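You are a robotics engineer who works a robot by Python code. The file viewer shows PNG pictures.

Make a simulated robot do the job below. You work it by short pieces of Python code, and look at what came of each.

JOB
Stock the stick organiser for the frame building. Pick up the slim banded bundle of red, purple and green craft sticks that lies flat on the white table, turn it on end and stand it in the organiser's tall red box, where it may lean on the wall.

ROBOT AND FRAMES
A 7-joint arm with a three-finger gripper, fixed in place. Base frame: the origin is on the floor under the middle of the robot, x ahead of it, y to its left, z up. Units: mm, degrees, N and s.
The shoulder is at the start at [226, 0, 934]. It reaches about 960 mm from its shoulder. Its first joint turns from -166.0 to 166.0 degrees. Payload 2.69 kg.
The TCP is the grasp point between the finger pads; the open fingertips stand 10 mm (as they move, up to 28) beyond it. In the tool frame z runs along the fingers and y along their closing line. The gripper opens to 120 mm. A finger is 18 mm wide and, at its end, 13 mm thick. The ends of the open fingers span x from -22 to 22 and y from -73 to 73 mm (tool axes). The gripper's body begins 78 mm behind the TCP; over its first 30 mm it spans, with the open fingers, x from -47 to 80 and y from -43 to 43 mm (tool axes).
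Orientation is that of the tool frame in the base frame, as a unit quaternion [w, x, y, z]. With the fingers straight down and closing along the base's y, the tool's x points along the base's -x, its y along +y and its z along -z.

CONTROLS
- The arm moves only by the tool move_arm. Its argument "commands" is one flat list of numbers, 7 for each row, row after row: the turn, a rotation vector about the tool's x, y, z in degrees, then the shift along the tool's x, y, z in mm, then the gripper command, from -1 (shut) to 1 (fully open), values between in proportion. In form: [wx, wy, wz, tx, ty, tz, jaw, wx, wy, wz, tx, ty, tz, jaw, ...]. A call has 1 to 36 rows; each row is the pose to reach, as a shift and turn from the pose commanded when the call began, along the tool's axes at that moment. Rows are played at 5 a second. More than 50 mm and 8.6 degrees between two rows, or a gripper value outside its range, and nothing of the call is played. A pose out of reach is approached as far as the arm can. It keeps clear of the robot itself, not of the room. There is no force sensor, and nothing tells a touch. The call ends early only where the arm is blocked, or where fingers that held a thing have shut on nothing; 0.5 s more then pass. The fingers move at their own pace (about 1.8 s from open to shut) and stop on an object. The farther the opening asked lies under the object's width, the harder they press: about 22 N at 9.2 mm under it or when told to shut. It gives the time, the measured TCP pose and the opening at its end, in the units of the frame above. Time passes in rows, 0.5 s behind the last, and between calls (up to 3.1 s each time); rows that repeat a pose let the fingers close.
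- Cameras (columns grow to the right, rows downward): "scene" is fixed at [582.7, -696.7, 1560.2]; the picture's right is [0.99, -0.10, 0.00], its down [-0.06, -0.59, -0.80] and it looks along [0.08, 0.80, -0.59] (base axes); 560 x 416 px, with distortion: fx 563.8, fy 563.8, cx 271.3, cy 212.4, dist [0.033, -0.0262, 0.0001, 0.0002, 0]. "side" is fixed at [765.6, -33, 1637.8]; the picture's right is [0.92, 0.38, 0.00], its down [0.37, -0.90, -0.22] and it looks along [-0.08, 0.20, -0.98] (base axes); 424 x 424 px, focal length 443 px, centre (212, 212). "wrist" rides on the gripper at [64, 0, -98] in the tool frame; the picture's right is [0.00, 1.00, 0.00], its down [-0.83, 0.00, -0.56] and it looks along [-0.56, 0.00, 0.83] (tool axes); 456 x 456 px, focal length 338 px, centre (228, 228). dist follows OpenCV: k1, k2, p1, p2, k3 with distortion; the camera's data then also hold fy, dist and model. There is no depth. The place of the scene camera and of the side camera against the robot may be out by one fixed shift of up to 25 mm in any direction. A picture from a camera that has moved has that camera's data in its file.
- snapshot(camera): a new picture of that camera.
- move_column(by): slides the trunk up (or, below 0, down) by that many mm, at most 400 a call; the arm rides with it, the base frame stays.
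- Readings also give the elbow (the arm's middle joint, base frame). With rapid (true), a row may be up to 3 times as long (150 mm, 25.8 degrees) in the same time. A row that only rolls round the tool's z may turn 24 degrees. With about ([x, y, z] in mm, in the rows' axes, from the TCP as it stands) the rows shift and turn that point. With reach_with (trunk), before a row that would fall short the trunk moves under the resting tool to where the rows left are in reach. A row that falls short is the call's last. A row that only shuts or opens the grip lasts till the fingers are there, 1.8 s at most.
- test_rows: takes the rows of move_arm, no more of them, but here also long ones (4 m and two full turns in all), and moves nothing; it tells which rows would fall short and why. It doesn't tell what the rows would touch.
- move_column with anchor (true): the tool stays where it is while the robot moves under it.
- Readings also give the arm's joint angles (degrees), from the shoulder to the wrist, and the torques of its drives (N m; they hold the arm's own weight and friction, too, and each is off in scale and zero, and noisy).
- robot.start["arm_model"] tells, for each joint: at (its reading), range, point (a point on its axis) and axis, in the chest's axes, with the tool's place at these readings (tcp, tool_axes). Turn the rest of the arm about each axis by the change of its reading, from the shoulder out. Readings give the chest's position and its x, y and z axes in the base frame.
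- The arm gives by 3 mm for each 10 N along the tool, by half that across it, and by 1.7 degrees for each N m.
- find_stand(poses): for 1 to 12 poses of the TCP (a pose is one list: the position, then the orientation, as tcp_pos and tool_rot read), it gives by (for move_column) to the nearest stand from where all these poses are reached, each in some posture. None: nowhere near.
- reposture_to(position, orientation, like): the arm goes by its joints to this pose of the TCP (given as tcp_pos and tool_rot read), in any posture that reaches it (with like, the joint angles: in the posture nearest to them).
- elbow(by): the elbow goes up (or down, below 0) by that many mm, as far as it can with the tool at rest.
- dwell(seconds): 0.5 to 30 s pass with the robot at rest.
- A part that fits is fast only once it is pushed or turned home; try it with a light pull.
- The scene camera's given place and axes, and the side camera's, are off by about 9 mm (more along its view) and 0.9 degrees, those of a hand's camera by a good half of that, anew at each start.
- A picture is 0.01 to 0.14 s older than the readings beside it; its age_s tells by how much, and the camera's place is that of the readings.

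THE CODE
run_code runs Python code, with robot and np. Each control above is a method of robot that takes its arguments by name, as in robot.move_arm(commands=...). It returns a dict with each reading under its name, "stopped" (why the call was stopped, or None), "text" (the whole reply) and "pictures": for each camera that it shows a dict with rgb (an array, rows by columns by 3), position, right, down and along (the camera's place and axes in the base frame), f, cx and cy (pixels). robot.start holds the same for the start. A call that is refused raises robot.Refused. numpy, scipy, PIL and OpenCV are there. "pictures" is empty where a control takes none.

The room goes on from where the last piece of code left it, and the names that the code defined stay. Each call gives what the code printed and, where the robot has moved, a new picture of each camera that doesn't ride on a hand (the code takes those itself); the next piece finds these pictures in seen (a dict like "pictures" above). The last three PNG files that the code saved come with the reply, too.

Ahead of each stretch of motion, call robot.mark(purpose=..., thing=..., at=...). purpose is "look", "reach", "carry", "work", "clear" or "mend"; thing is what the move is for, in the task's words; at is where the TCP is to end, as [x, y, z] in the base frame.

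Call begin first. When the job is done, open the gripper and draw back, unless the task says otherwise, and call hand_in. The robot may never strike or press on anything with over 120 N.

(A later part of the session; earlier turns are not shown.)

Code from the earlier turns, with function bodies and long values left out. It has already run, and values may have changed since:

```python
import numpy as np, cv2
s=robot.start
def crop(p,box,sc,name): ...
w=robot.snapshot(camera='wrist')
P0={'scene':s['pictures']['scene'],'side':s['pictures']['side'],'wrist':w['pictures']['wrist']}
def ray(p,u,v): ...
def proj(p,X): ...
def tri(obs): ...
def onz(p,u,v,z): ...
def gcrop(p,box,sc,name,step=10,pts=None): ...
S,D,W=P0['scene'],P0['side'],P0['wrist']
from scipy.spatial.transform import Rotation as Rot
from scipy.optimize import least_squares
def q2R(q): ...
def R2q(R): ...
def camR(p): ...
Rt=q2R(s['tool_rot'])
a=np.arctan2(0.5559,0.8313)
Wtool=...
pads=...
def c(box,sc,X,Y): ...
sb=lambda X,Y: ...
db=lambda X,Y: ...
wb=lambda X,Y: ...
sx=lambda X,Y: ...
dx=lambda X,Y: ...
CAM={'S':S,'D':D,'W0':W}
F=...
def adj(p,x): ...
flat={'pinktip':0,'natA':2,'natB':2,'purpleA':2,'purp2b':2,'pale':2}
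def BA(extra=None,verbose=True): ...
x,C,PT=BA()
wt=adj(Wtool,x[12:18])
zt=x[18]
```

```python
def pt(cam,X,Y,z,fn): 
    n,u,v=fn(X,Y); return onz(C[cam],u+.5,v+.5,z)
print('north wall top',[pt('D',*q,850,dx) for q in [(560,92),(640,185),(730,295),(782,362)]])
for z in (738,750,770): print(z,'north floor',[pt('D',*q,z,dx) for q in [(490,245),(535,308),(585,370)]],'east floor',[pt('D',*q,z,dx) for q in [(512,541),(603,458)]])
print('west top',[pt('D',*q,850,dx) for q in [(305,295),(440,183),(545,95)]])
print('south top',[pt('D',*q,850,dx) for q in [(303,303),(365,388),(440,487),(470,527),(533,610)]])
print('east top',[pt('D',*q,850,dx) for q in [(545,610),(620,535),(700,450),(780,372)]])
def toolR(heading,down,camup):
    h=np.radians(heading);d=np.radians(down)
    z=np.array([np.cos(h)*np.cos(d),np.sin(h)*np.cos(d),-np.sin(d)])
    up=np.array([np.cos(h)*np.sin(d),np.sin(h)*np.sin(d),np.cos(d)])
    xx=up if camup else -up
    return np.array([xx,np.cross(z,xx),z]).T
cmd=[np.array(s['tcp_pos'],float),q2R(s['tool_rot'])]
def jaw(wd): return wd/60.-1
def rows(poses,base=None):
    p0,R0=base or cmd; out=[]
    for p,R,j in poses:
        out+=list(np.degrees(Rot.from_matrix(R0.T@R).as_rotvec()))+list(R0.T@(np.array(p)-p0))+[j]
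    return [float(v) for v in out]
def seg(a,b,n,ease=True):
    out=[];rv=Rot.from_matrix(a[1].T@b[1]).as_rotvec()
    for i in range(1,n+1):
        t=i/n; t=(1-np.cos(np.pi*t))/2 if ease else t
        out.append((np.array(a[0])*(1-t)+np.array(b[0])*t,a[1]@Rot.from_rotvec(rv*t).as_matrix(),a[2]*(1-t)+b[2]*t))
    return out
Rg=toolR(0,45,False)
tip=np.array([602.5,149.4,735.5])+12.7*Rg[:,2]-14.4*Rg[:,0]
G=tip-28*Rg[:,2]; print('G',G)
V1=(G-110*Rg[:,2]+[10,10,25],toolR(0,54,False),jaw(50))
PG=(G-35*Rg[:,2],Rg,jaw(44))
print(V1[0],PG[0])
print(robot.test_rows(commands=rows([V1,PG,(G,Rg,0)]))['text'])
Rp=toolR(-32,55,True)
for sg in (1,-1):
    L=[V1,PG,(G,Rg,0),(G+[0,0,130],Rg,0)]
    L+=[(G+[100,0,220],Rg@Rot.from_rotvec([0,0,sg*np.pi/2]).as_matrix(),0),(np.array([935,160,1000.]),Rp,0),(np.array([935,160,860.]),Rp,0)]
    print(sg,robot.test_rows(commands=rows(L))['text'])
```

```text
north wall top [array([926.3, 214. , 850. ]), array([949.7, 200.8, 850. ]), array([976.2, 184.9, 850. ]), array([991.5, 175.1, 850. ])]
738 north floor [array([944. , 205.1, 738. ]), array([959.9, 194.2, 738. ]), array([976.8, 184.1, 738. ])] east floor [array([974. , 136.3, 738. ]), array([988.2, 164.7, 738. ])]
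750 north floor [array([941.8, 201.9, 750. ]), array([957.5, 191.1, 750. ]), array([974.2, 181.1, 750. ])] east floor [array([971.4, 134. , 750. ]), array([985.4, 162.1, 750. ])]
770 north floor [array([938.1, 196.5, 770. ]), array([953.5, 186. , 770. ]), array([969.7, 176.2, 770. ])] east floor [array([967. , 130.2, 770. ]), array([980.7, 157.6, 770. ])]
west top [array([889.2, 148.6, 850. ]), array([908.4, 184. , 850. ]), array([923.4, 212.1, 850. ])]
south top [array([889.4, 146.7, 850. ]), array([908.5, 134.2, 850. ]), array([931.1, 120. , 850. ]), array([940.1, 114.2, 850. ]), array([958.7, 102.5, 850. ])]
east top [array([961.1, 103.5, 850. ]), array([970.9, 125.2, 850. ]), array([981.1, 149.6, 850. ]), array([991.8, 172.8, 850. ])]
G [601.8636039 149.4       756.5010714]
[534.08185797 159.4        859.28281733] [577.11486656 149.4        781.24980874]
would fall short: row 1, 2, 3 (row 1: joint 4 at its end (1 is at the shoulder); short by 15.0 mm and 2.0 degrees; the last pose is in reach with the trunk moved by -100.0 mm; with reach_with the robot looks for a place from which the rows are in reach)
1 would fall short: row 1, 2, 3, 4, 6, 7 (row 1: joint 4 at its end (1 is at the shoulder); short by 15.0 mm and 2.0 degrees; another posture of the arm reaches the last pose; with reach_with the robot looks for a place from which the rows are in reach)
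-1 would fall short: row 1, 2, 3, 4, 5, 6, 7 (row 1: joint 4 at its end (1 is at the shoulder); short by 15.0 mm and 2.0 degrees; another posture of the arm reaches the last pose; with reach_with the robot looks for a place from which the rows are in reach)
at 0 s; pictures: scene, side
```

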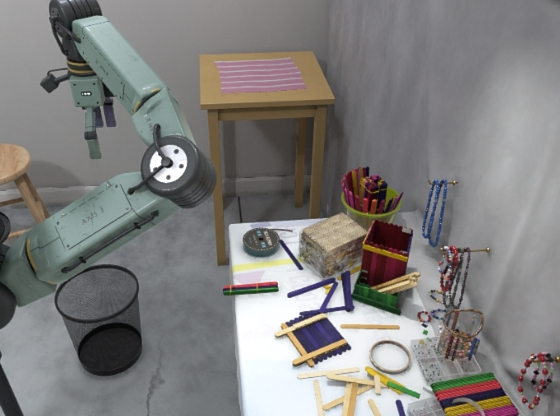

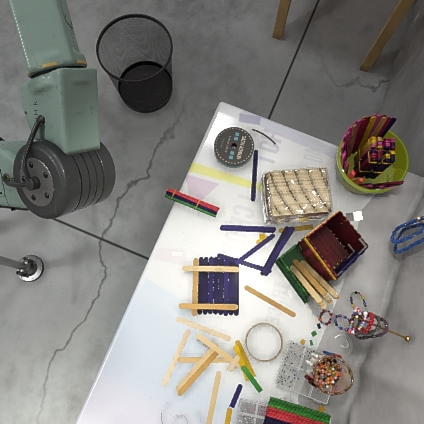

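```python
AM=s['arm_model']; q0=np.array(AM['at']); RNG=np.array(AM['range']); JP=np.array(AM['point']); JA=np.array(AM['axis']); JA/=np.linalg.norm(JA,axis=1)[:,None]
CH=np.array(s['chest position'])
def rotm(ax,t):
    K=np.array([[0,-ax[2],ax[1]],[ax[2],0,-ax[0]],[-ax[1],ax[0],0]]); return np.eye(3)+np.sin(t)*K+(1-np.cos(t))*K@K
def fk(q,dz=0):
    R=np.eye(3);t=CH+[0,0,dz];pts=[];axs=[]
    for i in range(7):
        pts.append(R@JP[i]+t);axs.append(R@JA[i])
        Ri=rotm(JA[i],np.radians(q[i]-q0[i])); t=t+R@(JP[i]-Ri@JP[i]); R=R@Ri
    return R@np.array(AM['tcp'])+t, R@np.array(AM['tool_axes']).T, np.array(pts),np.array(axs)
def ik(p,R,q,dz=0,it=100):
    q=np.array(q,float)
    for _ in range(it):
        pp,RR,pts,axs=fk(q,dz)
        e=np.r_[(p-pp)/300,Rot.from_matrix(R@RR.T).as_rotvec()]
        if np.linalg.norm(e)<1e-3: return q,True
        J=np.vstack([np.cross(axs,pp-pts).T/300,axs.T])
        for k in range(2):
            dq=J.T@np.linalg.solve(J@J.T+1e-3*np.eye(6),e)
            bl=((q<=RNG[:,0])&(dq<0))|((q>=RNG[:,1])&(dq>0))
            if not bl.any(): break
            J[:,bl]=0
        dq*=min(1,.3/np.abs(dq).max()); q=np.clip(q+np.degrees(dq),RNG[:,0],RNG[:,1])
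    return q,False
pts=fk(q0)[2]; print(pts.round(0))
for q4 in (2,10,30,108,130,140,147):
    q=q0.copy();q[3]=q4;pts=fk(q)[2];print(q4,np.linalg.norm(pts[5]-pts[1]).round(0))
print(robot.find_stand(poses=[list(p)+R2q(R) for p,R,_ in [PG,(G,Rg,0)]])['text'])
print(robot.find_stand(poses=[list(p)+R2q(R) for p,R,_ in [V1,PG,(G,Rg,0),([935,160,860.],Rp,0),([935,160,980.],Rp,0)]])['text'])
for nm,(p,R,_) in dict(V1=V1,PG=PG,G=(G,Rg,0),up=(np.array([935,160,985.]),Rp,0),dn=(np.array([935,160,860.]),Rp,0)).items():
    wr=p-235.4*R[:,2]; print(nm,wr.round(0),[int(np.linalg.norm(wr-CH-[100,0,dz])) for dz in (100,0,-100,-150,-200)])
```

```text
[[2.260e+02 1.000e+00 1.034e+03]
 [2.260e+02 1.000e+00 9.340e+02]
 [3.250e+02 6.000e+00 9.770e+02]
 [5.460e+02 4.800e+01 1.096e+03]
 [5.110e+02 1.440e+02 1.159e+03]
 [3.770e+02 3.260e+02 1.253e+03]
 [3.770e+02 3.260e+02 1.183e+03]]
2 721.0
10 723.0
30 714.0
108 480.0
130 368.0
140 313.0
147 272.0
by: -200.0
by: None
V1 [ 396.  159. 1050.] [232, 259, 317, 353, 392]
PG [411. 149. 948.] [252, 237, 262, 288, 319]
G [435. 149. 923.] [279, 256, 271, 292, 318]
up [ 820.  232. 1178.] [653, 682, 724, 749, 777]
dn [ 820.  232. 1053.] [637, 648, 674, 692, 713]
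at 0 s; pictures: scene, side
```

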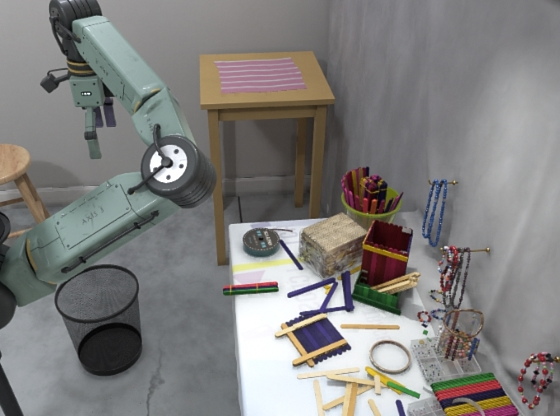

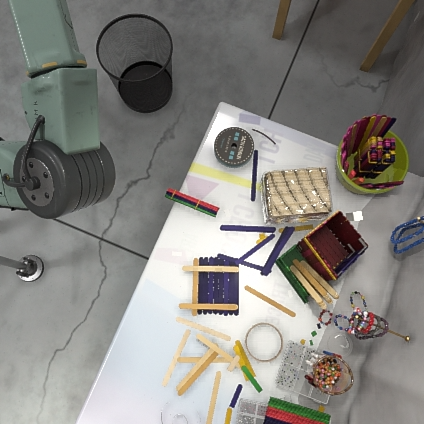

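```python
def geom(phi,ov=21.5,m=2.5):
    f=np.radians(phi); t=ov*np.sin(f)-m; sB=(t+10*np.cos(f))/np.sin(f); uB=sB*np.cos(f)+10*np.sin(f); u0=5*(np.cos(f)+np.sin(f))-5
    return t,(uB+u0)/2,(uB-u0-8)/2
for phi in (30,35,40,45,50,55):
    t,uc,ol=geom(phi); f=np.radians(phi); z=np.array([np.sin(f),-np.cos(f)]);u=np.array([np.cos(f),np.sin(f)])
    pf=np.array([z*(t-b)+u*(uc+a) for b in np.arange(0,106,1) for a in np.arange(-22,23,2)]+[z*(t-b)+u*(uc+a) for b in np.arange(106,136,2) for a in np.arange(-80,48,2)])
    o=[]
    for lam in (0,8,15):
        l=np.radians(lam); es=np.array([-np.sin(l),-np.cos(l)]); eh=np.array([-np.cos(l),np.sin(l)])
        Q=np.outer(pf[:,0]-114,es)+np.outer(pf[:,1]-5,eh)+[0,2]
        b=Q[Q[:,1]<112+1]; o.append((lam,int(b[:,0].min()),int(b[:,0].max()),int(112-Q[:,1].min())))
    print(phi,round(ol,1),o)
rng=np.random.default_rng(0)
def postures(p,R,dz,n=60):
    out=[]
    for _ in range(n):
        q,ok=ik(p,R,rng.uniform(RNG[:,0],RNG[:,1]),dz,60)
        if ok: out.append(np.r_[q,fk(q,dz)[2][3],np.minimum(q-RNG[:,0],RNG[:,1]-q).min()])
    return np.array(sorted(out,key=lambda r:r[2]))
np.set_printoptions(suppress=True,linewidth=200)
for phi,dz in ((35,0),(35,100),(45,100),(45,-150),(45,-200)):
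    R=toolR(0,90-phi,False);t,uc,ol=geom(phi);g=np.array([602.5,149.4,735.5])+(t-28)*R[:,2]-uc*R[:,0]
    P=postures(g,R,dz); print(phi,dz); print(P[::max(1,len(P)//9)].round(0))
print('place');P=postures(np.array([935,160,860.]),Rp,0);print(P[::max(1,len(P)//12)].round(0))
```

```text
30 12.2 [(0, -116, 12, 34), (8, -42, 29, 34), (15, -24, 42, 35)]
35 10.8 [(0, -57, 13, 33), (8, -34, 31, 32), (15, -17, 44, 33)]
40 9.5 [(0, -49, 16, 32), (8, -28, 33, 31), (15, -12, 46, 31)]
45 8.4 [(0, -42, 19, 30), (8, -23, 34, 29), (15, -8, 47, 30)]
50 7.4 [(0, -38, 20, 29), (8, -19, 35, 28), (15, -5, 48, 28)]
55 6.4 [(0, -34, 21, 28), (8, -17, 36, 26), (15, -2, 48, 27)]
code8:24: RuntimeWarning: divide by zero encountered in scalar divide
  dq*=min(1,.3/np.abs(dq).max()); q=np.clip(q+np.degrees(dq),RNG[:,0],RNG[:,1])
35 0
[[  93.  -39. -120.  144.  129.  113.  160.  270.  239.  665.    2.]
 [  40.  124.  -98.  144. -111.   69.  -65.  480. -165. 1131.    0.]
 [  40.  123.  -97.  144.   68.  -70.  115.  481. -167. 1127.    1.]
 [  40.  122.  -97.  144.   68.  -71.  114.  483. -170. 1122.    2.]
 [  39.   73.  -80.  144. -130.  114.  -91.  517. -189.  832.    1.]
 [ -85.   37.   57.  144.  131.  115.  162.  278.  229.  657.    0.]
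 [ -85.   37.   57.  144.  -49. -115.  -18.  277.  230.  658.    0.]
 [-102.   76.   81.  144.  114.   80.  140.  188.  351.  850.    3.]
 [-102.  124.   97.  144.  110.   35.  119.  195.  303. 1130.    0.]
 [-102.  124.   98.  144.  110.   34.  119.  196.  302. 1131.    0.]]
35 100
[[ 116.   -3. -147.  143.  -20. -113.   17.  266.   38.  676.    0.]
 [  26.  119. -121.  143. -131.   67.  -50.  530. -115. 1192.    4.]
 [  75.  -11. -103.  143.  154.  109. -172.  240.   85.  682.    0.]
 [  70.  -21.  -94.  143.  -33. -104.   -1.  213.  138.  699.    4.]
 [  73.  -66.  -81.  143.  -48.  -74.  -35.  161.  323.  882.    0.]
 [ -17.    3.  -15.  143.  -18. -114.   19.  274.   25.  676.    1.]
 [ -62.    3.   31.  143.  160.  113. -163.  267.   38.  676.    2.]
 [-132.  -46.   86.  143. -161.  114. -111.  425. -166.  782.    1.]
 [-108.   61.   98.  143.  -47.  -78.  -31.  161.  308.  854.    4.]
 [-149.   -6.  116.  143.  -15. -115.   24.  289.    0.  677.    0.]]
45 100
[[ 110.    7. -147.  146.  -23. -101.   26.  238.  -22.  673.    0.]
 [  13.  123. -134.  146. -142.   74.  -32.  539.  -47. 1209.    1.]
 [  91.   10. -129.  146.  159.  103. -150.  253.  -40.  675.    1.]
 [  45.   67. -109.  146. -164.  105.  -88.  480. -207.  881.    0.]
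 [  48.   60. -107.  146.   12. -107.   85.  459. -203.  846.    1.]
 [  64.  -66.  -72.  146.  -37.  -62.  -35.  113.  306.  876.    0.]
 [ -50.   -6.   14.  146.  -24. -100.   24.  229.   -9.  672.    1.]
 [ -92.  -11.   53.  146.  -20. -103.   31.  256.  -44.  676.    1.]
 [-122.   50.  106.  146.  142.   72.  159.  112.  246.  794.    1.]
 [-115.   71.  109.  146.  143.   59.  140.  117.  320.  903.    1.]
 [ -96.  109.  123.  146.  -15.  -39.  -90.  217.  349. 1131.    1.]
 [ -83.  124.  135.  146.    4.  -37. -122.  290.  308. 1213.    0.]]
45 -150
[[  98.  -63. -137.  144.  107.  108.  144.  294.  326.  641.    3.]
 [  94.  -66. -134.  144.  -75. -103.  -38.  274.  337.  660.    0.]
 [  49.  120.  -67.  144.  -99.   87.  -77.  451. -208.  975.    3.]
 [  37.   96.  -62.  144. -109.  112.  -83.  529. -190.  838.    3.]
 [  36.   94.  -61.  144.   70. -115.   96.  534. -184.  824.    0.]
 [ -76.   58.   37.  144.  -70. -115.  -33.  326.  305.  615.    0.]
 [ -76.   58.   37.  144.  110.  115.  146.  325.  306.  616.    0.]
 [ -81.   61.   41.  144.  108.  109.  144.  301.  322.  635.    3.]
 [ -94.   75.   52.  144.  -79.  -92.  -40.  228.  355.  709.    3.]
 [-117.  115.   66.  144.  -94.  -45.  -43.  107.  300.  949.    3.]]
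45 -200
[[  53.  124.  -59.  139.  -91.   86.  -83.  424. -211.  950.    0.]
 [  49.  118.  -59.  139.   86.  -92.   97.  451. -212.  921.    6.]
 [  43.  109.  -57.  139.  -98.  103.  -84.  490. -204.  871.    8.]
 [  39.  104.  -56.  139. -100.  109.  -85.  512. -194.  840.    6.]
 [  37.  100.  -55.  139. -103.  114.  -86.  525. -185.  817.    1.]
 [  36.  100.  -55.  139.   77. -114.   94.  526. -184.  816.    1.]
 [  36.   99.  -55.  139. -103.  115.  -86.  528. -183.  813.    0.]
 [ -74.   68.   33.  139.  -77. -115.  -38.  338.  327.  623.    0.]
 [ -80.   71.   37.  139.  -80. -108.  -40.  308.  342.  645.    7.]
 [ -93.   83.   47.  139.  -87.  -91.  -42.  232.  362.  713.    8.]
 [-104.   96.   53.  139.  -93.  -74.  -42.  168.  354.  789.    8.]
 [-112.  107.   57.  139.  -99.  -61.  -40.  128.  327.  855.    8.]
 [-124.  124.   59.  139. -111.  -41.  -33.   91.  258.  950.    0.]]
place
[[   7.  119. -119.   64.   93.  -75.  -94.  551.   -7. 1092.    5.]
 [   9.  115. -112.   64.   87.  -79.  -94.  559.  -17. 1075.    9.]
 [   9.  115. -111.   64.  -93.   79.   86.  559.  -18. 1074.    9.]
 [  11.  108.  -99.   64.   75.  -87.  -95.  571.  -30. 1039.   16.]
 [  11.  100.  -85.   64. -118.   94.   82.  581.  -33.  997.   21.]
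 [  10.   93.  -75.   64.   51. -100. -102.  585.  -28.  963.   15.]
 [   5.   82.  -54.   64. -153.  108.   68.  586.    1.  901.    7.]
 [ -15.   69.  -12.   64.  163.  110.   44.  562.   96.  839.    1.]
 [ -30.   70.   17.   64.  136.  102.   31.  534.  168.  842.   13.]
 [ -48.   83.   56.   64.  100.   84.   21.  490.  247.  906.   31.]
 [ -54.   98.   84.   64. -108.  -67. -158.  466.  266.  991.   14.]
 [ -53.  111.  105.   64.   48.   56.   30.  459.  249. 1056.   13.]
 [ -51.  114.  110.   64.   41.   53.   33.  459.  241. 1071.   10.]
 [ -49.  119.  119.   64.   31.   51.   37.  461.  227. 1091.    5.]
 [ -46.  123.  130.   64. -163.  -48. -136.  465.  205. 1113.    1.]]
at 0 s; pictures: none, as the robot has not moved
```

```python
Rp=toolR(-27,46,True)
for phi in (35,37,39):
    Rg=toolR(0,90-phi,False);t,uc,ol=geom(phi);G=np.array([602.5,149.4,735.5])+(t-28)*Rg[:,2]-uc*Rg[:,0]
    V1=(np.array([548,168,865.]),toolR(0,60,False),jaw(44))
    PG=(G+[-8,0,38],Rg,jaw(44))
    L=[V1,PG,(G,Rg,0),(G+[0,0,110],Rg,0)]
    L+=[(G+[130,0,220],Rg@Rot.from_rotvec([0,0,np.pi/2]).as_matrix(),0),(np.array([935,160,985.]),Rp,0),(np.array([935,160,855.]),Rp,0)]
    print(phi,G.round(1),robot.test_rows(commands=rows(L))['text'])
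```

```text
35 [605.8 149.4 760. ] would fall short: row 6, 7 (row 6: joint 6, 7 at its end (1 is at the shoulder); short by 94.0 mm and 117.0 degrees; another posture of the arm reaches the last pose; with reach_with the robot looks for a place from which the rows are in reach)
37 [604.9 149.4 759.3] would fall short: row 6, 7 (row 6: joint 7 at its end (1 is at the shoulder); short by 94.0 mm and 117.0 degrees; another posture of the arm reaches the last pose; with reach_with the robot looks for a place from which the rows are in reach)
39 [604.1 149.4 758.6] would fall short: row 6, 7 (row 6: joint 7 at its end (1 is at the shoulder); short by 94.0 mm and 116.0 degrees; another posture of the arm reaches the last pose; with reach_with the robot looks for a place from which the rows are in reach)
at 0 s; pictures: scene, side
```

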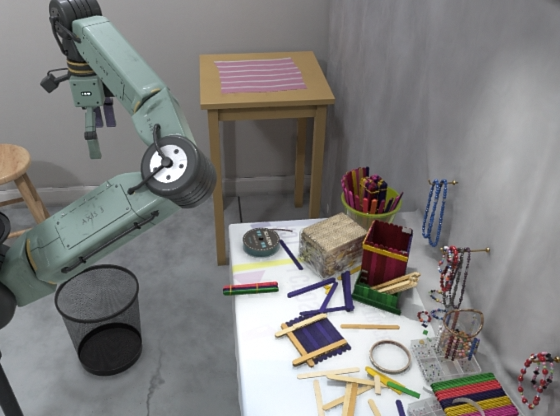

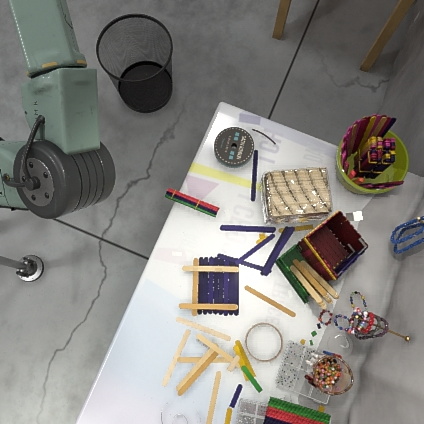

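```python
def rows(poses,base=None):
    p0,R0=base or cmd; out=[];prev=np.zeros(3)
    for p,R,j in poses:
        rv=Rot.from_matrix(R0.T@R).as_rotvec();n=np.linalg.norm(rv)
        if n>1e-6:
            alt=rv*(1-2*np.pi/n)
            if np.linalg.norm(alt-prev)<np.linalg.norm(rv-prev): rv=alt
        prev=rv
        out+=list(np.degrees(rv))+list(R0.T@(np.array(p)-p0))+[j]
    return [float(v) for v in out]
phi=38
Rg=toolR(0,90-phi,False);t,uc,ol=geom(phi);G=np.array([602.5,149.4,735.5])+(t-28)*Rg[:,2]-uc*Rg[:,0]
V1=(np.array([552,175,865.]),toolR(0,60,False),jaw(44))
PG=(G+[-8,0,38],Rg,jaw(44))
for hd in (-27,58):
    Rp=toolR(hd,47,True)
    L=[V1,PG,(G,Rg,0),(G+[0,0,110],Rg,0)]
    L+=[(G+[130,0,220],Rg@Rot.from_rotvec([0,0,np.pi/2]).as_matrix(),0),(np.array([935,160,985.]),Rp,0),(np.array([935,160,855.]),Rp,0)]
    print(hd,robot.test_rows(commands=rows(L))['text'])
path=seg((cmd[0],cmd[1],1.),V1,13)
print(robot.test_rows(commands=rows(path))['text'])
```

```text
-27 every row is in reach
58 every row is in reach
every row is in reach
at 0 s; pictures: scene, side
```

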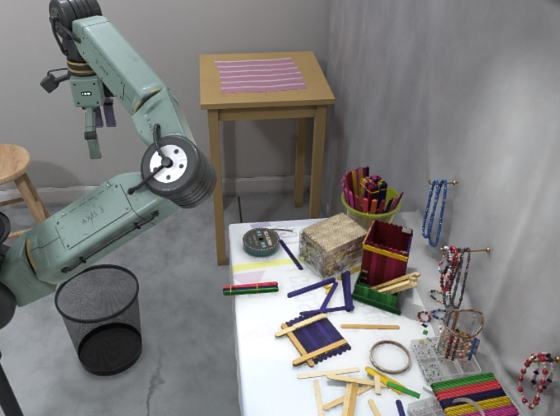

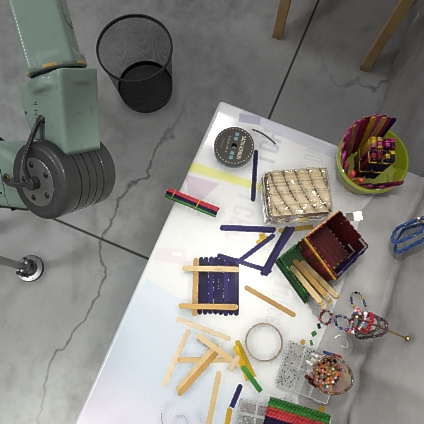

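```python
def go(path,**kw):
    r=robot.move_arm(commands=rows(path),**kw)
    cmd[0]=np.array(path[-1][0],float);cmd[1]=path[-1][1]
    print(r['text']); print('cmd',cmd[0].round(1),'err',(np.array(r['tcp_pos'])-cmd[0]).round(1),np.degrees(Rot.from_matrix(cmd[1].T@q2R(r['tool_rot'])).as_rotvec()).round(2))
    return r
def bez(P,t):
    P=[np.array(p,float) for p in P]
    while len(P)>1: P=[a*(1-t)+b*t for a,b in zip(P,P[1:])]
    return P[0]
PG=(G+[-12,0,55],Rg,jaw(44))
n=14;base=seg((cmd[0],cmd[1],1.),PG,n)
path=[(bez([cmd[0],PG[0]+[-25,20,75],PG[0]],(1-np.cos(np.pi*(i+1)/n))/2),R,max(jaw(44),1-(i+1)/10*(1-jaw(44)))) for i,(p,R,j) in enumerate(base)]
tr=robot.test_rows(commands=rows(path))['text'];print(tr)
if tr.startswith('every'):
    robot.mark(purpose='reach',thing='slim banded bundle of craft sticks',at=[float(v) for v in G])
    r1=go(path)
    W1=robot.snapshot(camera='wrist')['pictures']['wrist']
    print({k:v for k,v in W1.items() if k!='rgb'})
    gcrop(adj(W1,x[12:18]),(0,0,456,456),2,'a.png',50,pts=list(PT.values()))
```

```text
every row is in reach
t: 3.1
tcp_pos: [592.9, 150.3, 815.7]
tool_rot: [0.325, 0.0, 0.946, 0.001]
width: 43.8
joint angles: [41.6, 102.9, -78.9, 146.3, -110.3, 95.5, -75.1]
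joint torques: [-1.16, 12.21, 7.09, -1.67, -1.08, 0.24, 0.14]
elbow: [509.9, -207.2, 1022.4]
joints allow a turn about the tool's z of: [250.0, -100.0]
trunk travel left (down, up): [-511.0, 102.0]
chest position: [126.1, 0.8, 933.4]
chest axes: [[1.0, 0.0, 0.0], [0.0, 1.0, -0.0001], [0.0, 0.0001, 1.0]]
cmd [592.5 149.4 814. ] err [0.4 0.9 1.7] [-0.11  0.08  0.04]
{'position': array([481.6, 149.9, 853.8]), 'right': array([-0.0069,  1.    , -0.0035]), 'down': array([0.3126, 0.0055, 0.9499]), 'along': array([ 0.9499,  0.0055, -0.3127]), 'f': 338.3, 'cx': 228.0, 'cy': 228.0, 'age_s': 0.123}
at 3 s; pictures: scene, side, a.png
```

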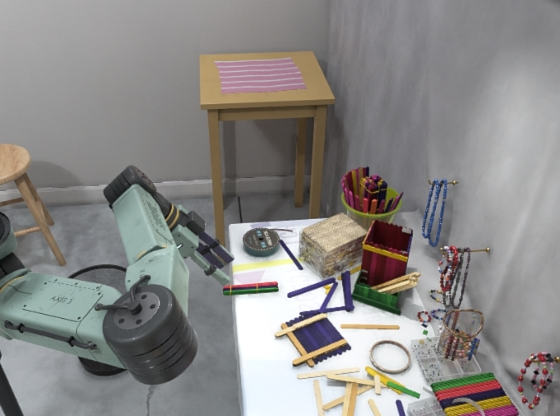

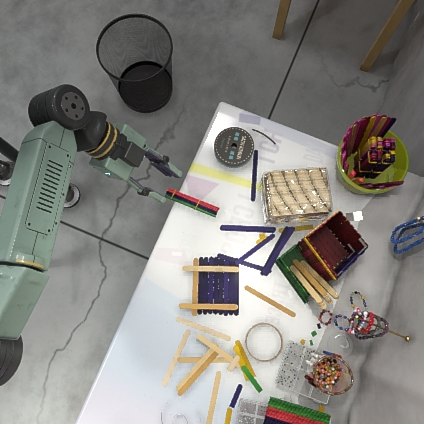

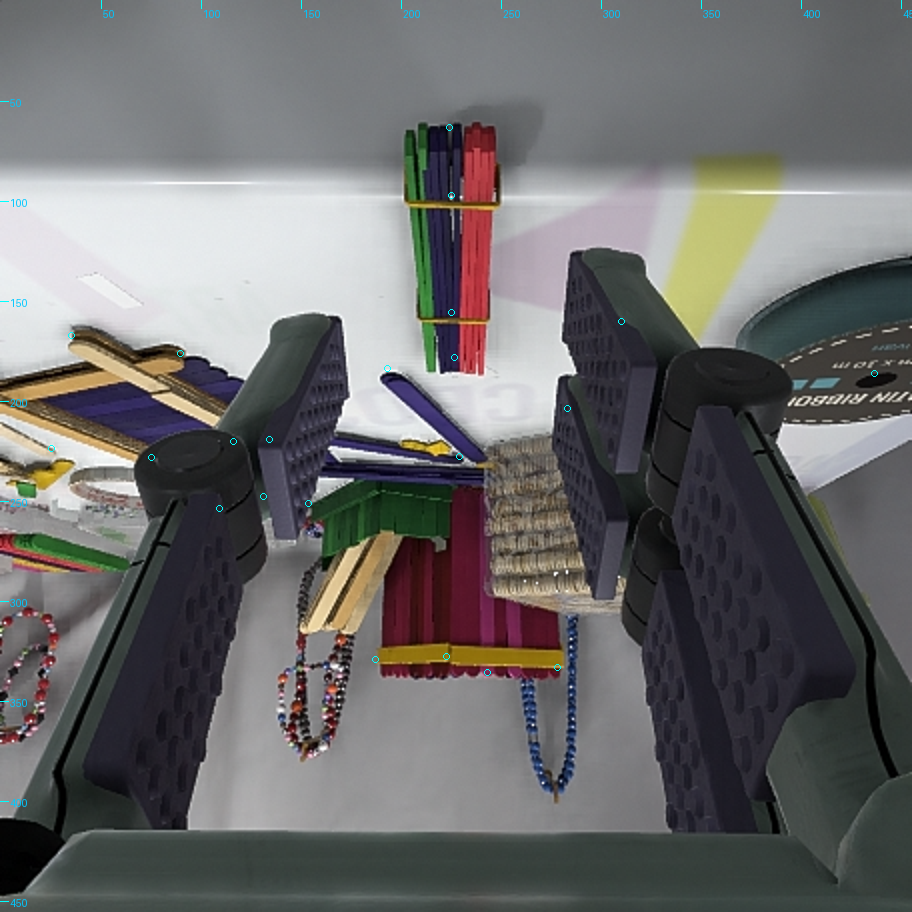

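```python
S1,D1=seen['scene'],seen['side']
gcrop(W1,(170,50,290,200),7,'a.png')
gcrop(W1,(120,110,340,310),5,'b.png')
gcrop(W1,(0,150,290,350),4,'c.png')
```

```text
at 3 s; pictures: a.png, b.png, c.png
```

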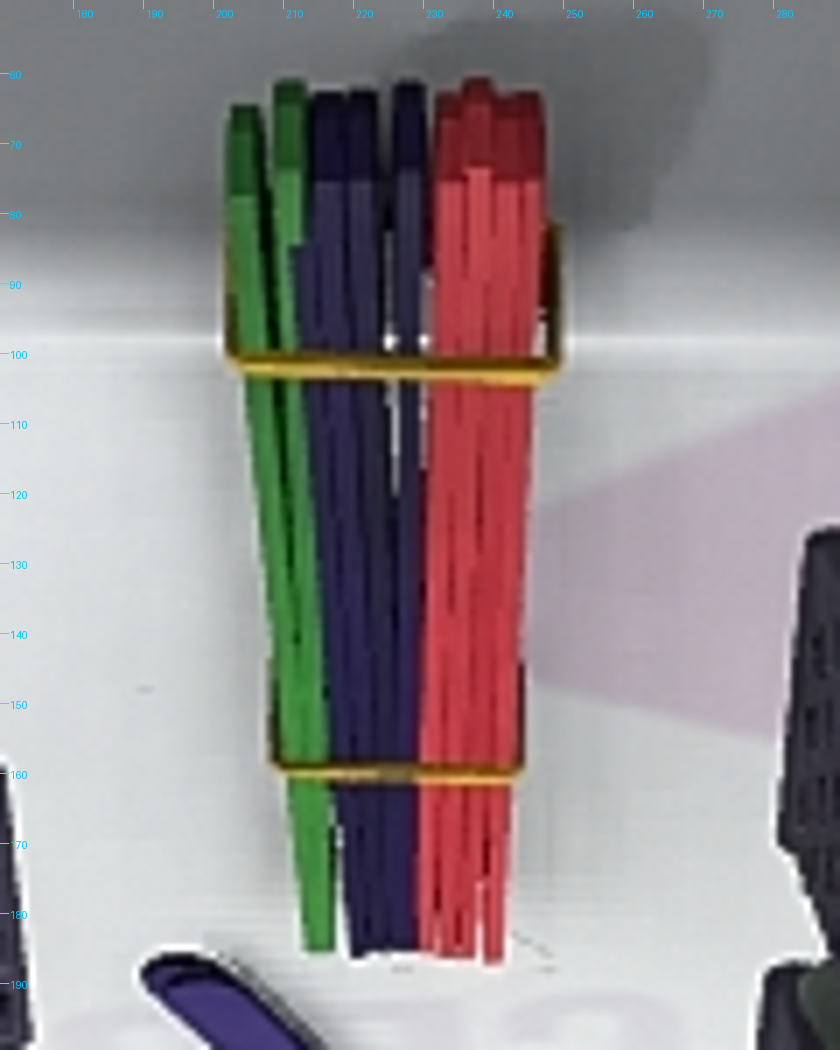

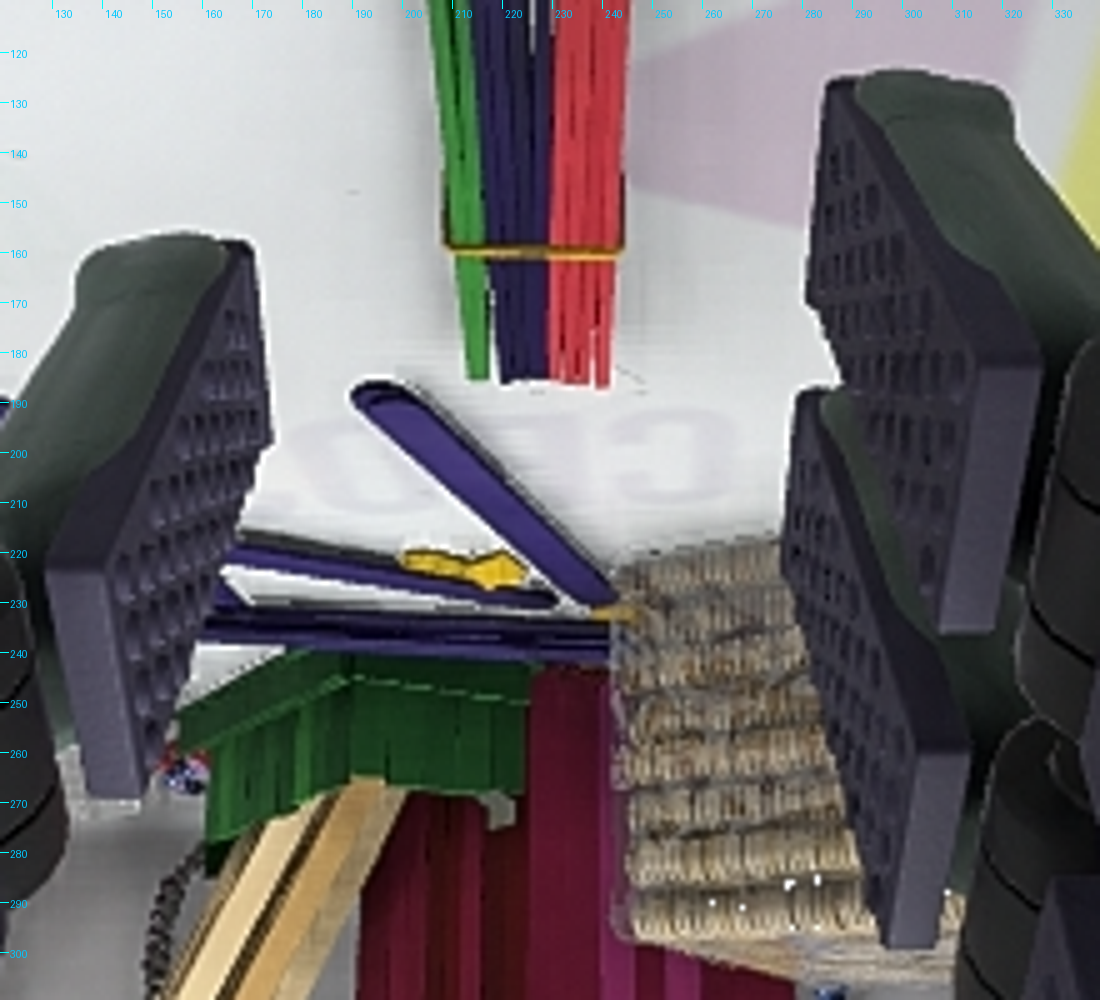

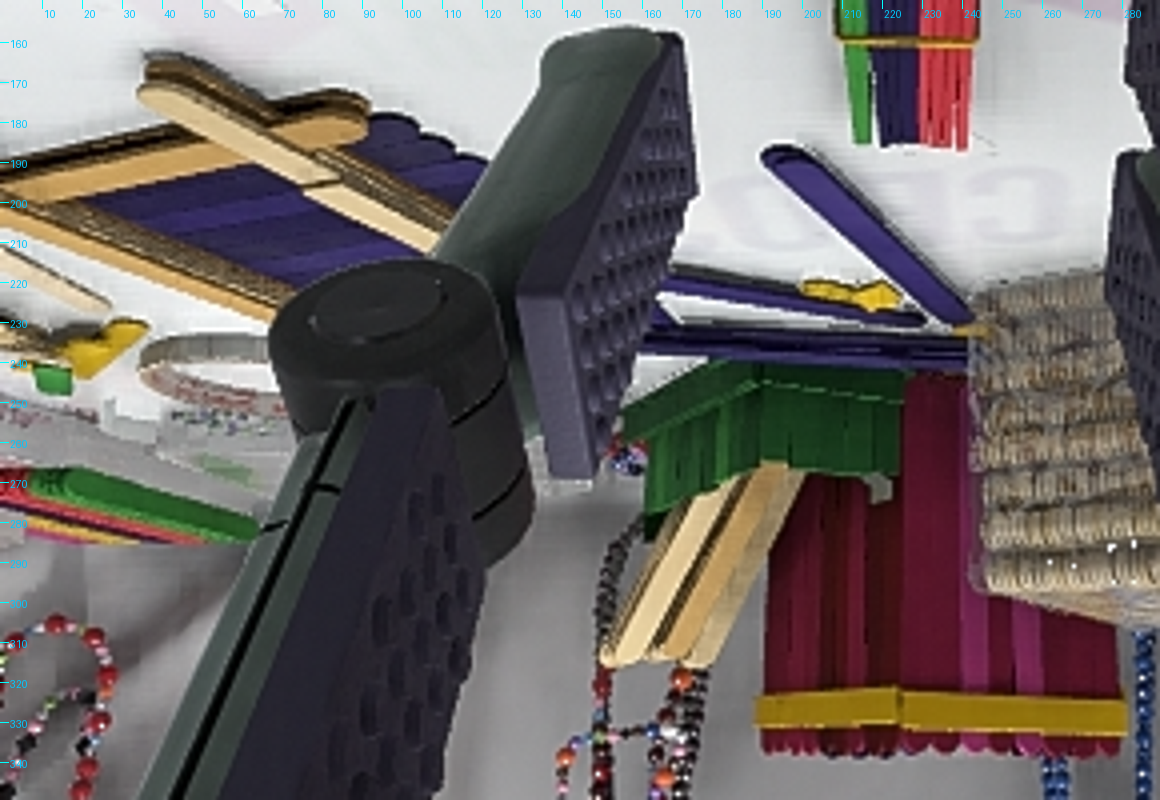

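```python
def tips(r,ext=28):
    R=q2R(r['tool_rot']);p=np.array(r['tcp_pos']);h=r['width']/2
    return [p+R@np.array(v) for v in [(22,h,ext),(4,h,ext),(-4,h,ext),(-22,h,ext),(9,-h,ext),(-9,-h,ext)]]
def half(p):
    q=dict(p);q['cx']=p['cx']-.5;q['cy']=p['cy']-.5;return q
gcrop(half(adj(S1,x[:6])),(170,215,290,305),9,'a.png',pts=tips(r1))
gcrop(half(adj(D1,x[6:12])),(115,135,225,225),9,'b.png',pts=tips(r1))
gcrop(W1,(300,60,456,220),6,'c.png')
```

```text
at 3 s; pictures: a.png, b.png, c.png
```

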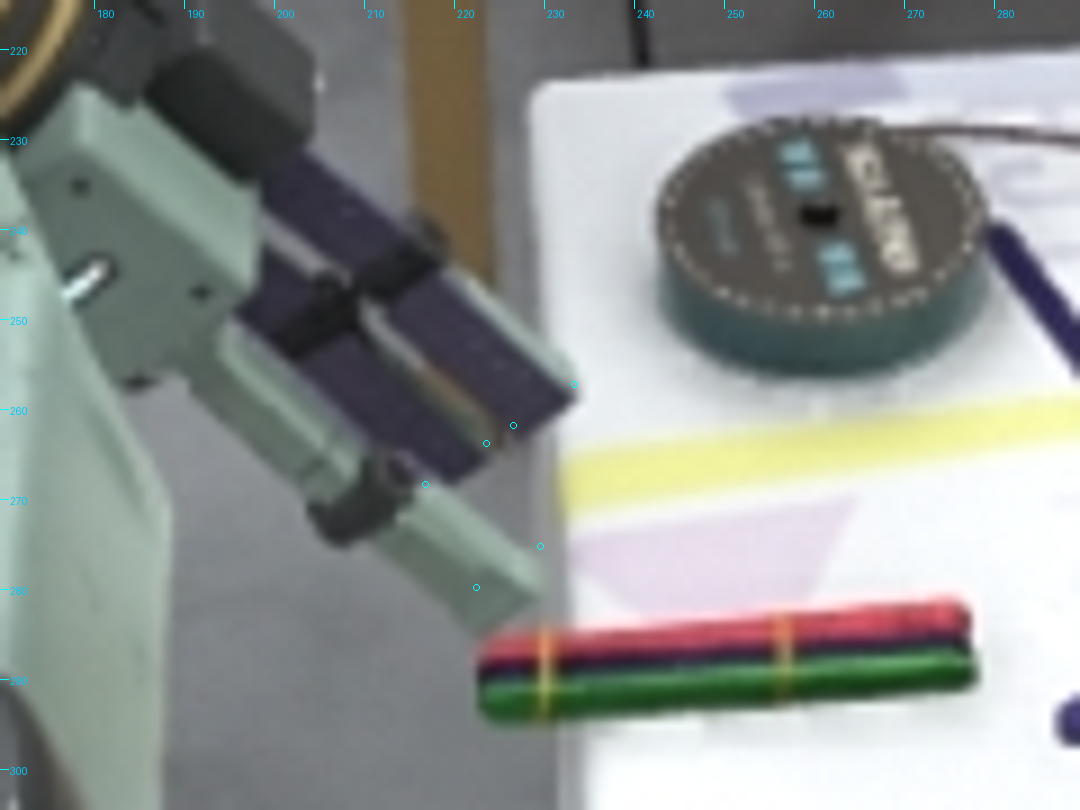

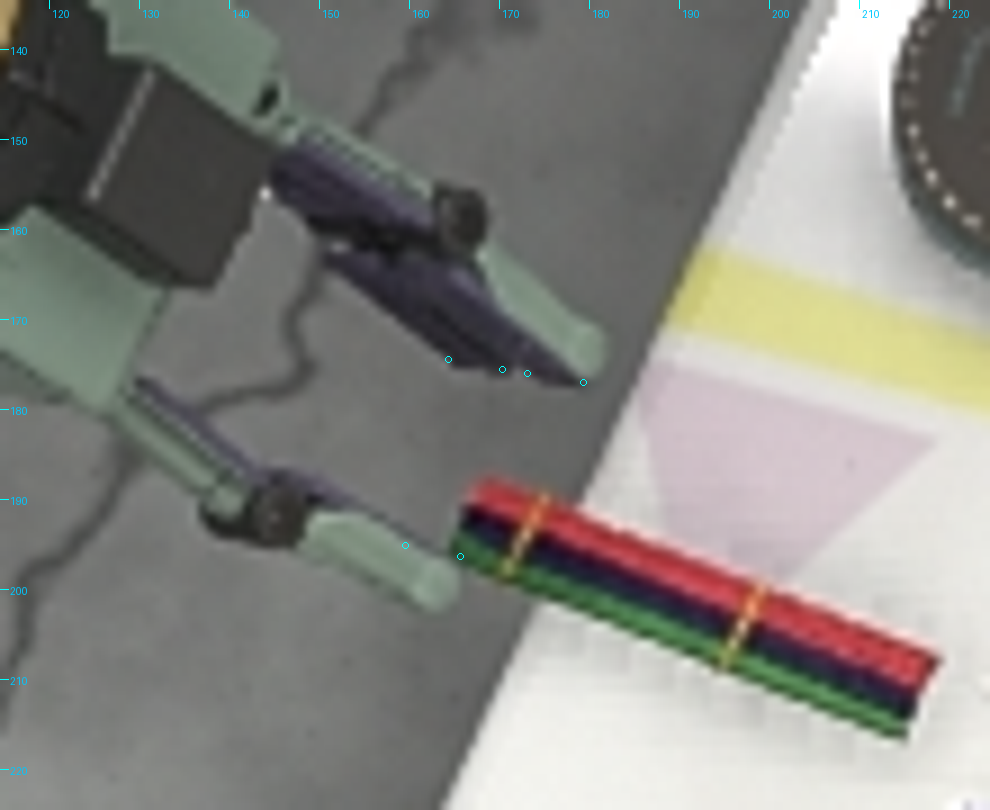

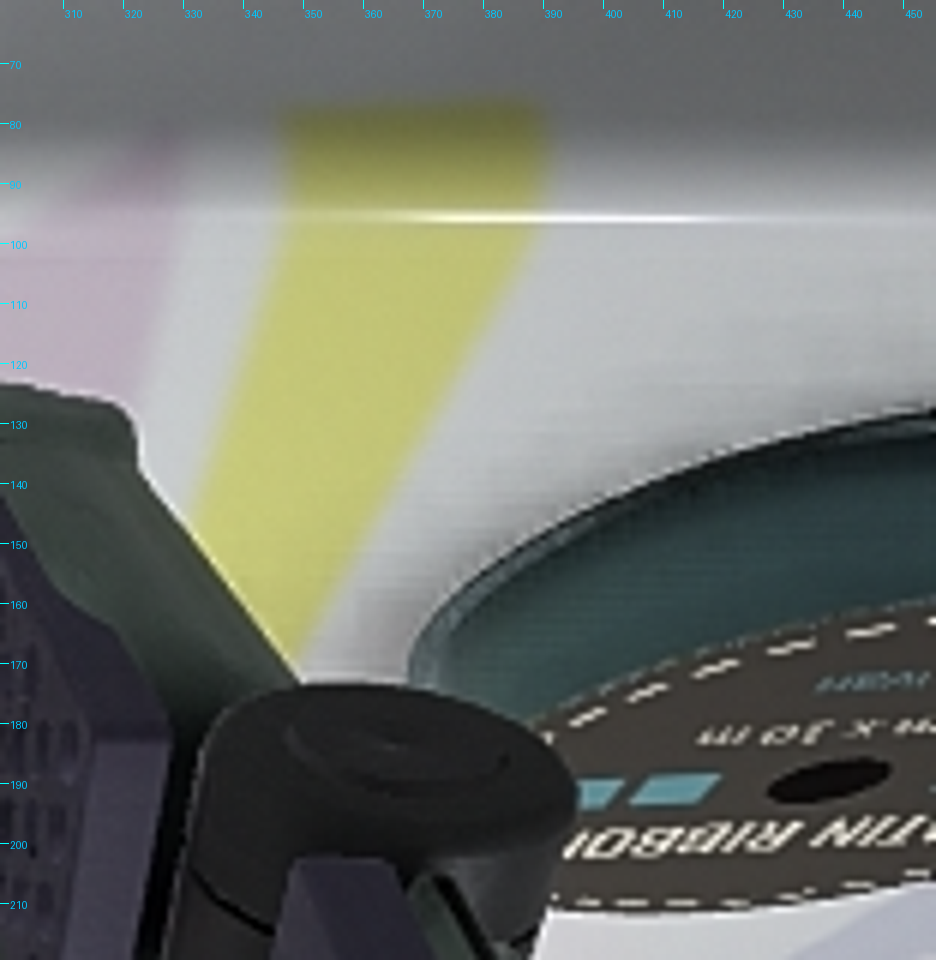

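```python
CAM['W1']=W1;CAM['S1']=S1;CAM['D1']=D1
wa=lambda X,Y:('W1',)+c((170,50),7,X,Y)
w2=lambda X,Y:('W1',)+c((120,110),5,X,Y)
w3=lambda X,Y:('W1',)+c((0,150),4,X,Y)
F['band1'].append(wa(393,371));F['band2'].append(wa(398,774))
F['spool'].append(('W1',)+c((300,60),6,829,780))
F['purpleA'].append(wa(160,968));F['fr1'].append(w3(141,85));F['fr4'].append(w3(366,122));F['purp3'].append(w2(556,602));F['pale'].append(w3(106,312))
F['boxSW'].append(w3(897,716));F['boxSE'].append(w3(755,724))
def BA2(verbose=True):
    names=list(F);wn=[n for n in CAM if n[0]=='W']; o=19+3*len(names)
    X0=np.concatenate([x[:19]]+[PT[k] if k in PT else tri([(CAM[n],u,v) for n,u,v in F[k]])[0] for k in names]+[np.zeros(6*len(wn)),[27.5,10]])
    def cams(x):
        return {n:adj(p,x[0:6] if n[0]=='S' else x[6:12] if n[0]=='D' else x[12:18]+x[o+6*wn.index(n):o+6*wn.index(n)+6]) for n,p in CAM.items()}
    def res(x,show=False):
        C=cams(x); r=[]
        for i,k in enumerate(names):
            X=x[19+3*i:22+3*i]
            for n,u,v in F[k]: r+=list((proj(C[n],X)-[u+.5,v+.5])/(0.5 if n[0]!='W' else 0.9))
            if k in flat: r.append((X[2]-x[18]-flat[k])/1.0)
        wt=adj(Wtool,x[12:18]);e=x[-2];n0=len(r)
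        for X,uv in pads: r+=list((proj(wt,(X[0],X[1],x[-1]))-np.array(uv)-.5)/1.5)
        for X,uv in pads1: r+=list((proj(wt,(X[0],X[1],e))-np.array(uv[1:])-.5)/1.5)
        T=tips(r1,e)
        r+=list((proj(C['S1'],T[3])-np.array(c((170,215),9,578,397))-.5)/.8)+list((proj(C['S1'],T[2])-np.array(c((170,215),9,517,440))-.5)/.8)
        r+=list((proj(C['D1'],T[3])-np.array(c((115,135),9,584,386))-.5)/.8)+list((proj(C['D1'],T[0])-np.array(c((115,135),9,450,366))-.5)/.8)
        if show: print(np.round(r[n0:],1))
        r+=list(x[0:3]/14)+list(x[3:6]/.6)+list(x[6:9]/14)+list(x[9:12]/.6)+list(x[12:15]/3.5)+list(x[15:18]/.35)+[(x[-1]-10)/.4,(e-27.5)/.7]
        r+=list((camR(S)@x[0:3]-camR(D)@x[6:9])/10)
        for i in range(len(wn)): r+=list(x[o+6*i:o+6*i+3]/.8)+list(x[o+6*i+3:o+6*i+6]/.2)
        return np.array(r)
    sol=least_squares(res,X0,loss='soft_l1',f_scale=2); y=sol.x; res(y,verbose)
    sd=np.sqrt(np.diag(np.linalg.inv(sol.jac.T@sol.jac)))
    C=cams(y); P={k:y[19+3*i:22+3*i] for i,k in enumerate(names)}
    if verbose:
        print('S',y[:6].round(2),'D',y[6:12].round(2),'W',y[12:18].round(2),'table',y[18].round(1),sd[18].round(1),y[o:].round(2))
        for i,k in enumerate(names): print(k,P[k].round(1),sd[19+3*i:22+3*i].round(1),[round(float(np.linalg.norm(proj(C[n],P[k])-[u+.5,v+.5])),1) for n,u,v in F[k]])
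    return y,C,P
h=21.9
pads1=[((22,h),w2(824,79)),((4,h),w2(805,303)),((-4,h),w2(796,392)),((-22,h),w2(781,572)),((9,-h),w2(253,242)),((-9,-h),w2(274,442))]
x,C,PT=BA2()
zt=x[18]
def on(o,z): return onz(C[o[0]],o[1]+.5,o[2]+.5,z)
print('top near',on(wa(229,195),zt+10),on(wa(544,180),zt+10),'top far',on(wa(303,952),zt+10),on(wa(505,962),zt+10))
print('end silhouette',on(wa(390,88),zt+1.5))
print('edge',onz(C['D'],186.5,175.5,zt-3),onz(C['D'],161.8,229.5,zt-3),[onz(C['W1'],260,v,z) for v,z in ((102.5,zt),(98,zt-.3),(88,zt-2),(78,zt-6))])
Rr=q2R(r1['tool_rot']);wt=adj(Wtool,x[12:18]);Rtc=camR(C['W1'])@camR(wt).T
print('tcp by camera',C['W1']['position']-Rtc@wt['position'],np.degrees(Rot.from_matrix(cmd[1].T@Rtc).as_rotvec()),'cmd',cmd[0])
```

```text
[-0.   0.  -0.  -0.   0.   0.1 -0.2 -0.8  0.1  0.4  0.2  0.2  0.2 -0.1 -0.  -0.1  0.  -0.1 -0.2  0.1  0.   0.1 -0.   0.2 -0.2 -0.1 -0.3 -0.4  0.1  0.4 -0.   0. ]
S [17.26  2.69  8.22  0.45  0.67 -0.32] D [13.76  5.1   9.88 -0.21 -0.1  -0.35] W [ 1.54  2.31  2.32 -0.24 -0.34 -0.15] table 739.7 1.6 [-0.02  0.14 -0.1  -0.1  -0.07 -0.04 -0.02 -0.08 -0.2   0.03 -0.05  0.08 27.66  9.9 ]
band1 [617.7 150.  749.9] [1.  0.8 1.2] [0.1, 0.1, 0.1, 0.1]
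band2 [671.8 150.  750. ] [1.1 0.9 1.3] [0.0, 0.4, 0.2, 0.3]
spool [693.2 292.8 759.4] [1.2 1.2 1.4] [0.2, 0.2, 0.4, 0.2]
purpleA [731.3 123.3 741.7] [1.4 1.1 1.5] [0.1, 0.5, 0.5, 0.6]
purp2b [772.6 202.4 741.3] [1.5 1.4 1.7] [0.2, 0.2, 0.5]
pinktip [694.3 208.8 740. ] [1.2 1.2 1.6] [0.1, 0.2, 0.5]
natA [822.   33.8 741.5] [1.8 1.6 1.7] [0.2, 0.0, 0.4]
natB [934.2  19.9 741.7] [2.3 1.9 1.8] [0.2, 0.1, 0.5]
fr1 [694.   18.4 747.1] [1.3 1.2 1.4] [0.2, 0.3, 0.3, 0.5]
fr2 [799.3  59.6 748. ] [1.7 1.5 1.9] [0.2, 0.3, 0.9]
fr3 [823.6  -8.6 749.9] [1.9 1.7 2. ] [0.1, 0.2, 0.6]
fr4 [712.   49.3 744.8] [1.4 1.2 1.4] [0.2, 0.6, 0.1, 0.5]
purp3 [838.9 153.8 742.6] [1.8 1.4 1.8] [0.1, 0.4, 0.2, 0.6]
pale [834.9 -68.9 742. ] [2.  1.8 1.7] [0.1, 0.2, 0.5, 0.8]
bead [963.7 -19.8 743.5] [2.5 2.  2.3] [0.1, 0.2, 0.4]
greenc [943.6  48.9 744. ] [2.4 1.9 2.3] [0.1, 0.1, 0.1]
boxNW [924.  215.5 852.3] [2.3 2.1 2.8] [0.2, 0.2]
boxNE [990.6 175.2 854.6] [2.6 2.2 2.9] [0.3, 0.2]
boxSW [883.  147.7 846.1] [2.  1.5 1.8] [0.3, 0.1, 0.4]
boxSE [958.5  99.1 846.9] [2.4 1.8 2.1] [0.4, 0.3, 0.2]
endA [602.1 149.7 745.1] [1.  1.1 1.6] [0.3, 0.4, 0.4]
endB [715.3 150.8 744. ] [1.3 1.6 2.5] [0.0, 0.0]
top near [601.9 140.  749.7] [600.5 159.2 749.7] top far [709.9 140.2 749.7] [712.1 161.3 749.7]
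end silhouette [602.1 149.8 741.2]
edge [624.3 200.5 736.7] [623.5  75.6 736.7] [array([630.1, 167.3, 739.7]), array([627.1, 167. , 739.4]), array([621.9, 166.6, 737.7]), array([619.5, 166.5, 733.7])]
tcp by camera [592.44234675 150.427885   815.53195205] [-0.09085351  0.01721378 -0.34396725] cmd [592.48118841 149.4        813.95528861]
at 3 s; pictures: none, as the robot has not moved
```

```python
cmd[0]=np.array([592.6,150.4,815.6])
t,uc,ol=geom(38,22.5,2.5)
E=np.array([600.8,149.8,739.8])
G=E+(t-28)*Rg[:,2]-uc*Rg[:,0]; print(G,t,uc,ol)
path=seg((cmd[0],cmd[1],jaw(44)),(G,Rg,jaw(44)),6)
tr=robot.test_rows(commands=rows(path))['text'];print(tr)
if tr.startswith('every'):
    robot.mark(purpose='reach',thing='slim banded bundle of craft sticks',at=[float(v) for v in G])
    r2=go(path)
    W2=robot.snapshot(camera='wrist')['pictures']['wrist']
    gcrop(half(adj(W2,x[12:18])),(110,90,350,300),4,'a.png',20,pts=[PT['band1'],PT['band2'],PT['purpleA']]+[np.array(r2['tcp_pos'])+q2R(r2['tool_rot'])@np.array([a,10.6,28]) for a in (-22,-4,4,22)])
```

```text
[603.47070793 149.8        763.01271468] 11.352383194827311 16.39572073757894 10.377359592917042
every row is in reach
t: 4.7
tcp_pos: [603.5, 150.1, 761.5]
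tool_rot: [0.325, -0.001, 0.946, 0.0]
width: 43.8
joint angles: [40.6, 99.6, -89.9, 146.0, -121.0, 92.8, -73.4]
joint torques: [-0.37, 11.92, 7.44, -0.52, -1.02, 0.09, 0.06]
elbow: [519.4, -204.1, 994.1]
joints allow a turn about the tool's z of: [260.0, -110.0]
trunk travel left (down, up): [-511.0, 102.0]
chest position: [126.5, 0.3, 934.3]
chest axes: [[1.0, 0.0, 0.0], [0.0, 1.0, 0.0], [0.0, 0.0, 1.0]]
cmd [603.5 149.8 763. ] err [ 0.   0.3 -1.5] [-0.04  0.08 -0.11]
at 5 s; pictures: scene, side, a.png
```

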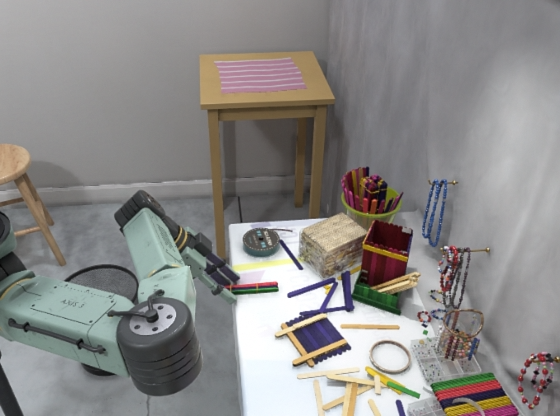

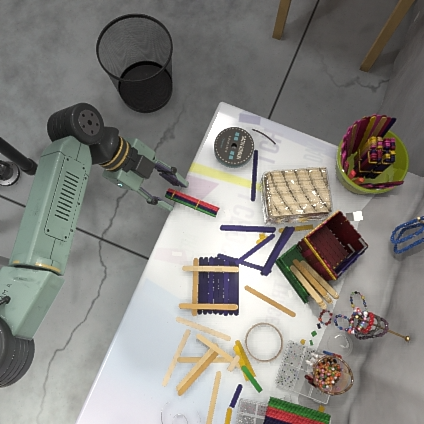

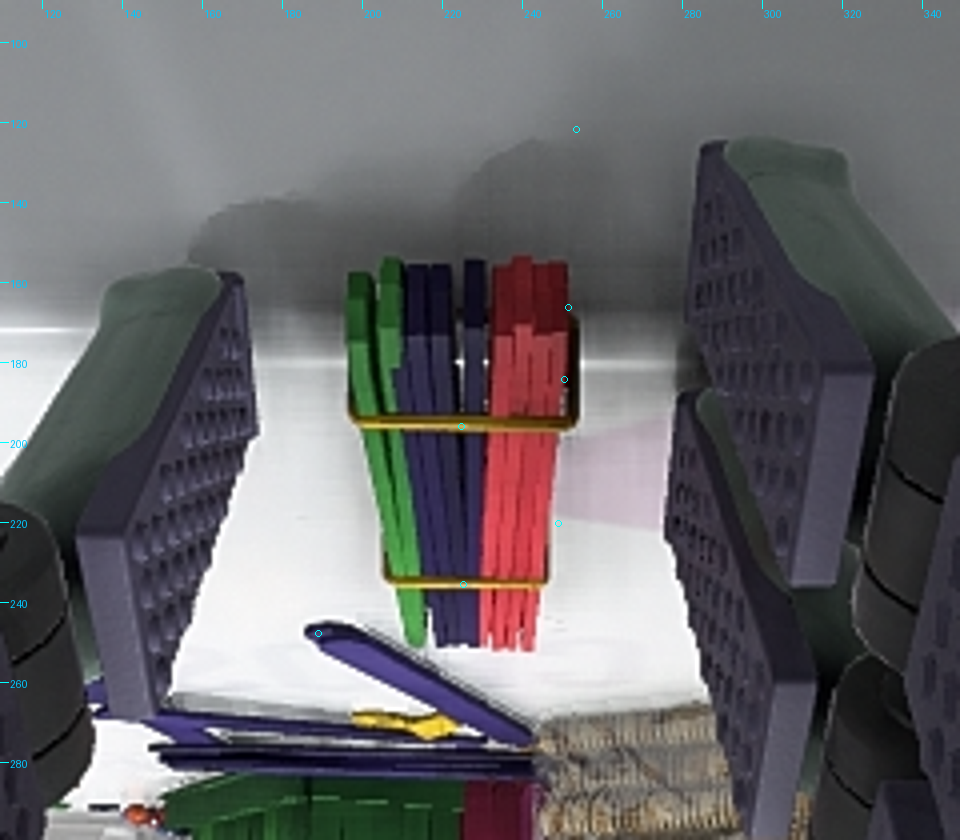

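```python
r3=go([(G,Rg,-1.)])
W3=robot.snapshot(camera='wrist')['pictures']['wrist']
gcrop(half(adj(W3,x[12:18])),(110,90,350,300),4,'a.png',20,pts=[PT['band1'],PT['band2'],PT['purpleA']])
```

```text
t: 5.7
tcp_pos: [603.6, 150.0, 761.4]
tool_rot: [0.325, -0.001, 0.946, 0.0]
width: 20.2
joint angles: [40.6, 99.6, -89.9, 146.0, -121.0, 92.8, -73.4]
joint torques: [-0.66, 12.27, 7.37, -0.51, -1.07, 0.18, 0.09]
elbow: [518.1, -205.8, 993.9]
joints allow a turn about the tool's z of: [260.0, -110.0]
trunk travel left (down, up): [-511.0, 102.0]
chest position: [126.5, 0.3, 934.3]
chest axes: [[1.0, 0.0, 0.0], [0.0, 1.0, 0.0], [0.0, 0.0, 1.0]]
cmd [603.5 149.8 763. ] err [ 0.1  0.2 -1.6] [-0.04  0.08 -0.11]
at 6 s; pictures: scene, side, a.png
```

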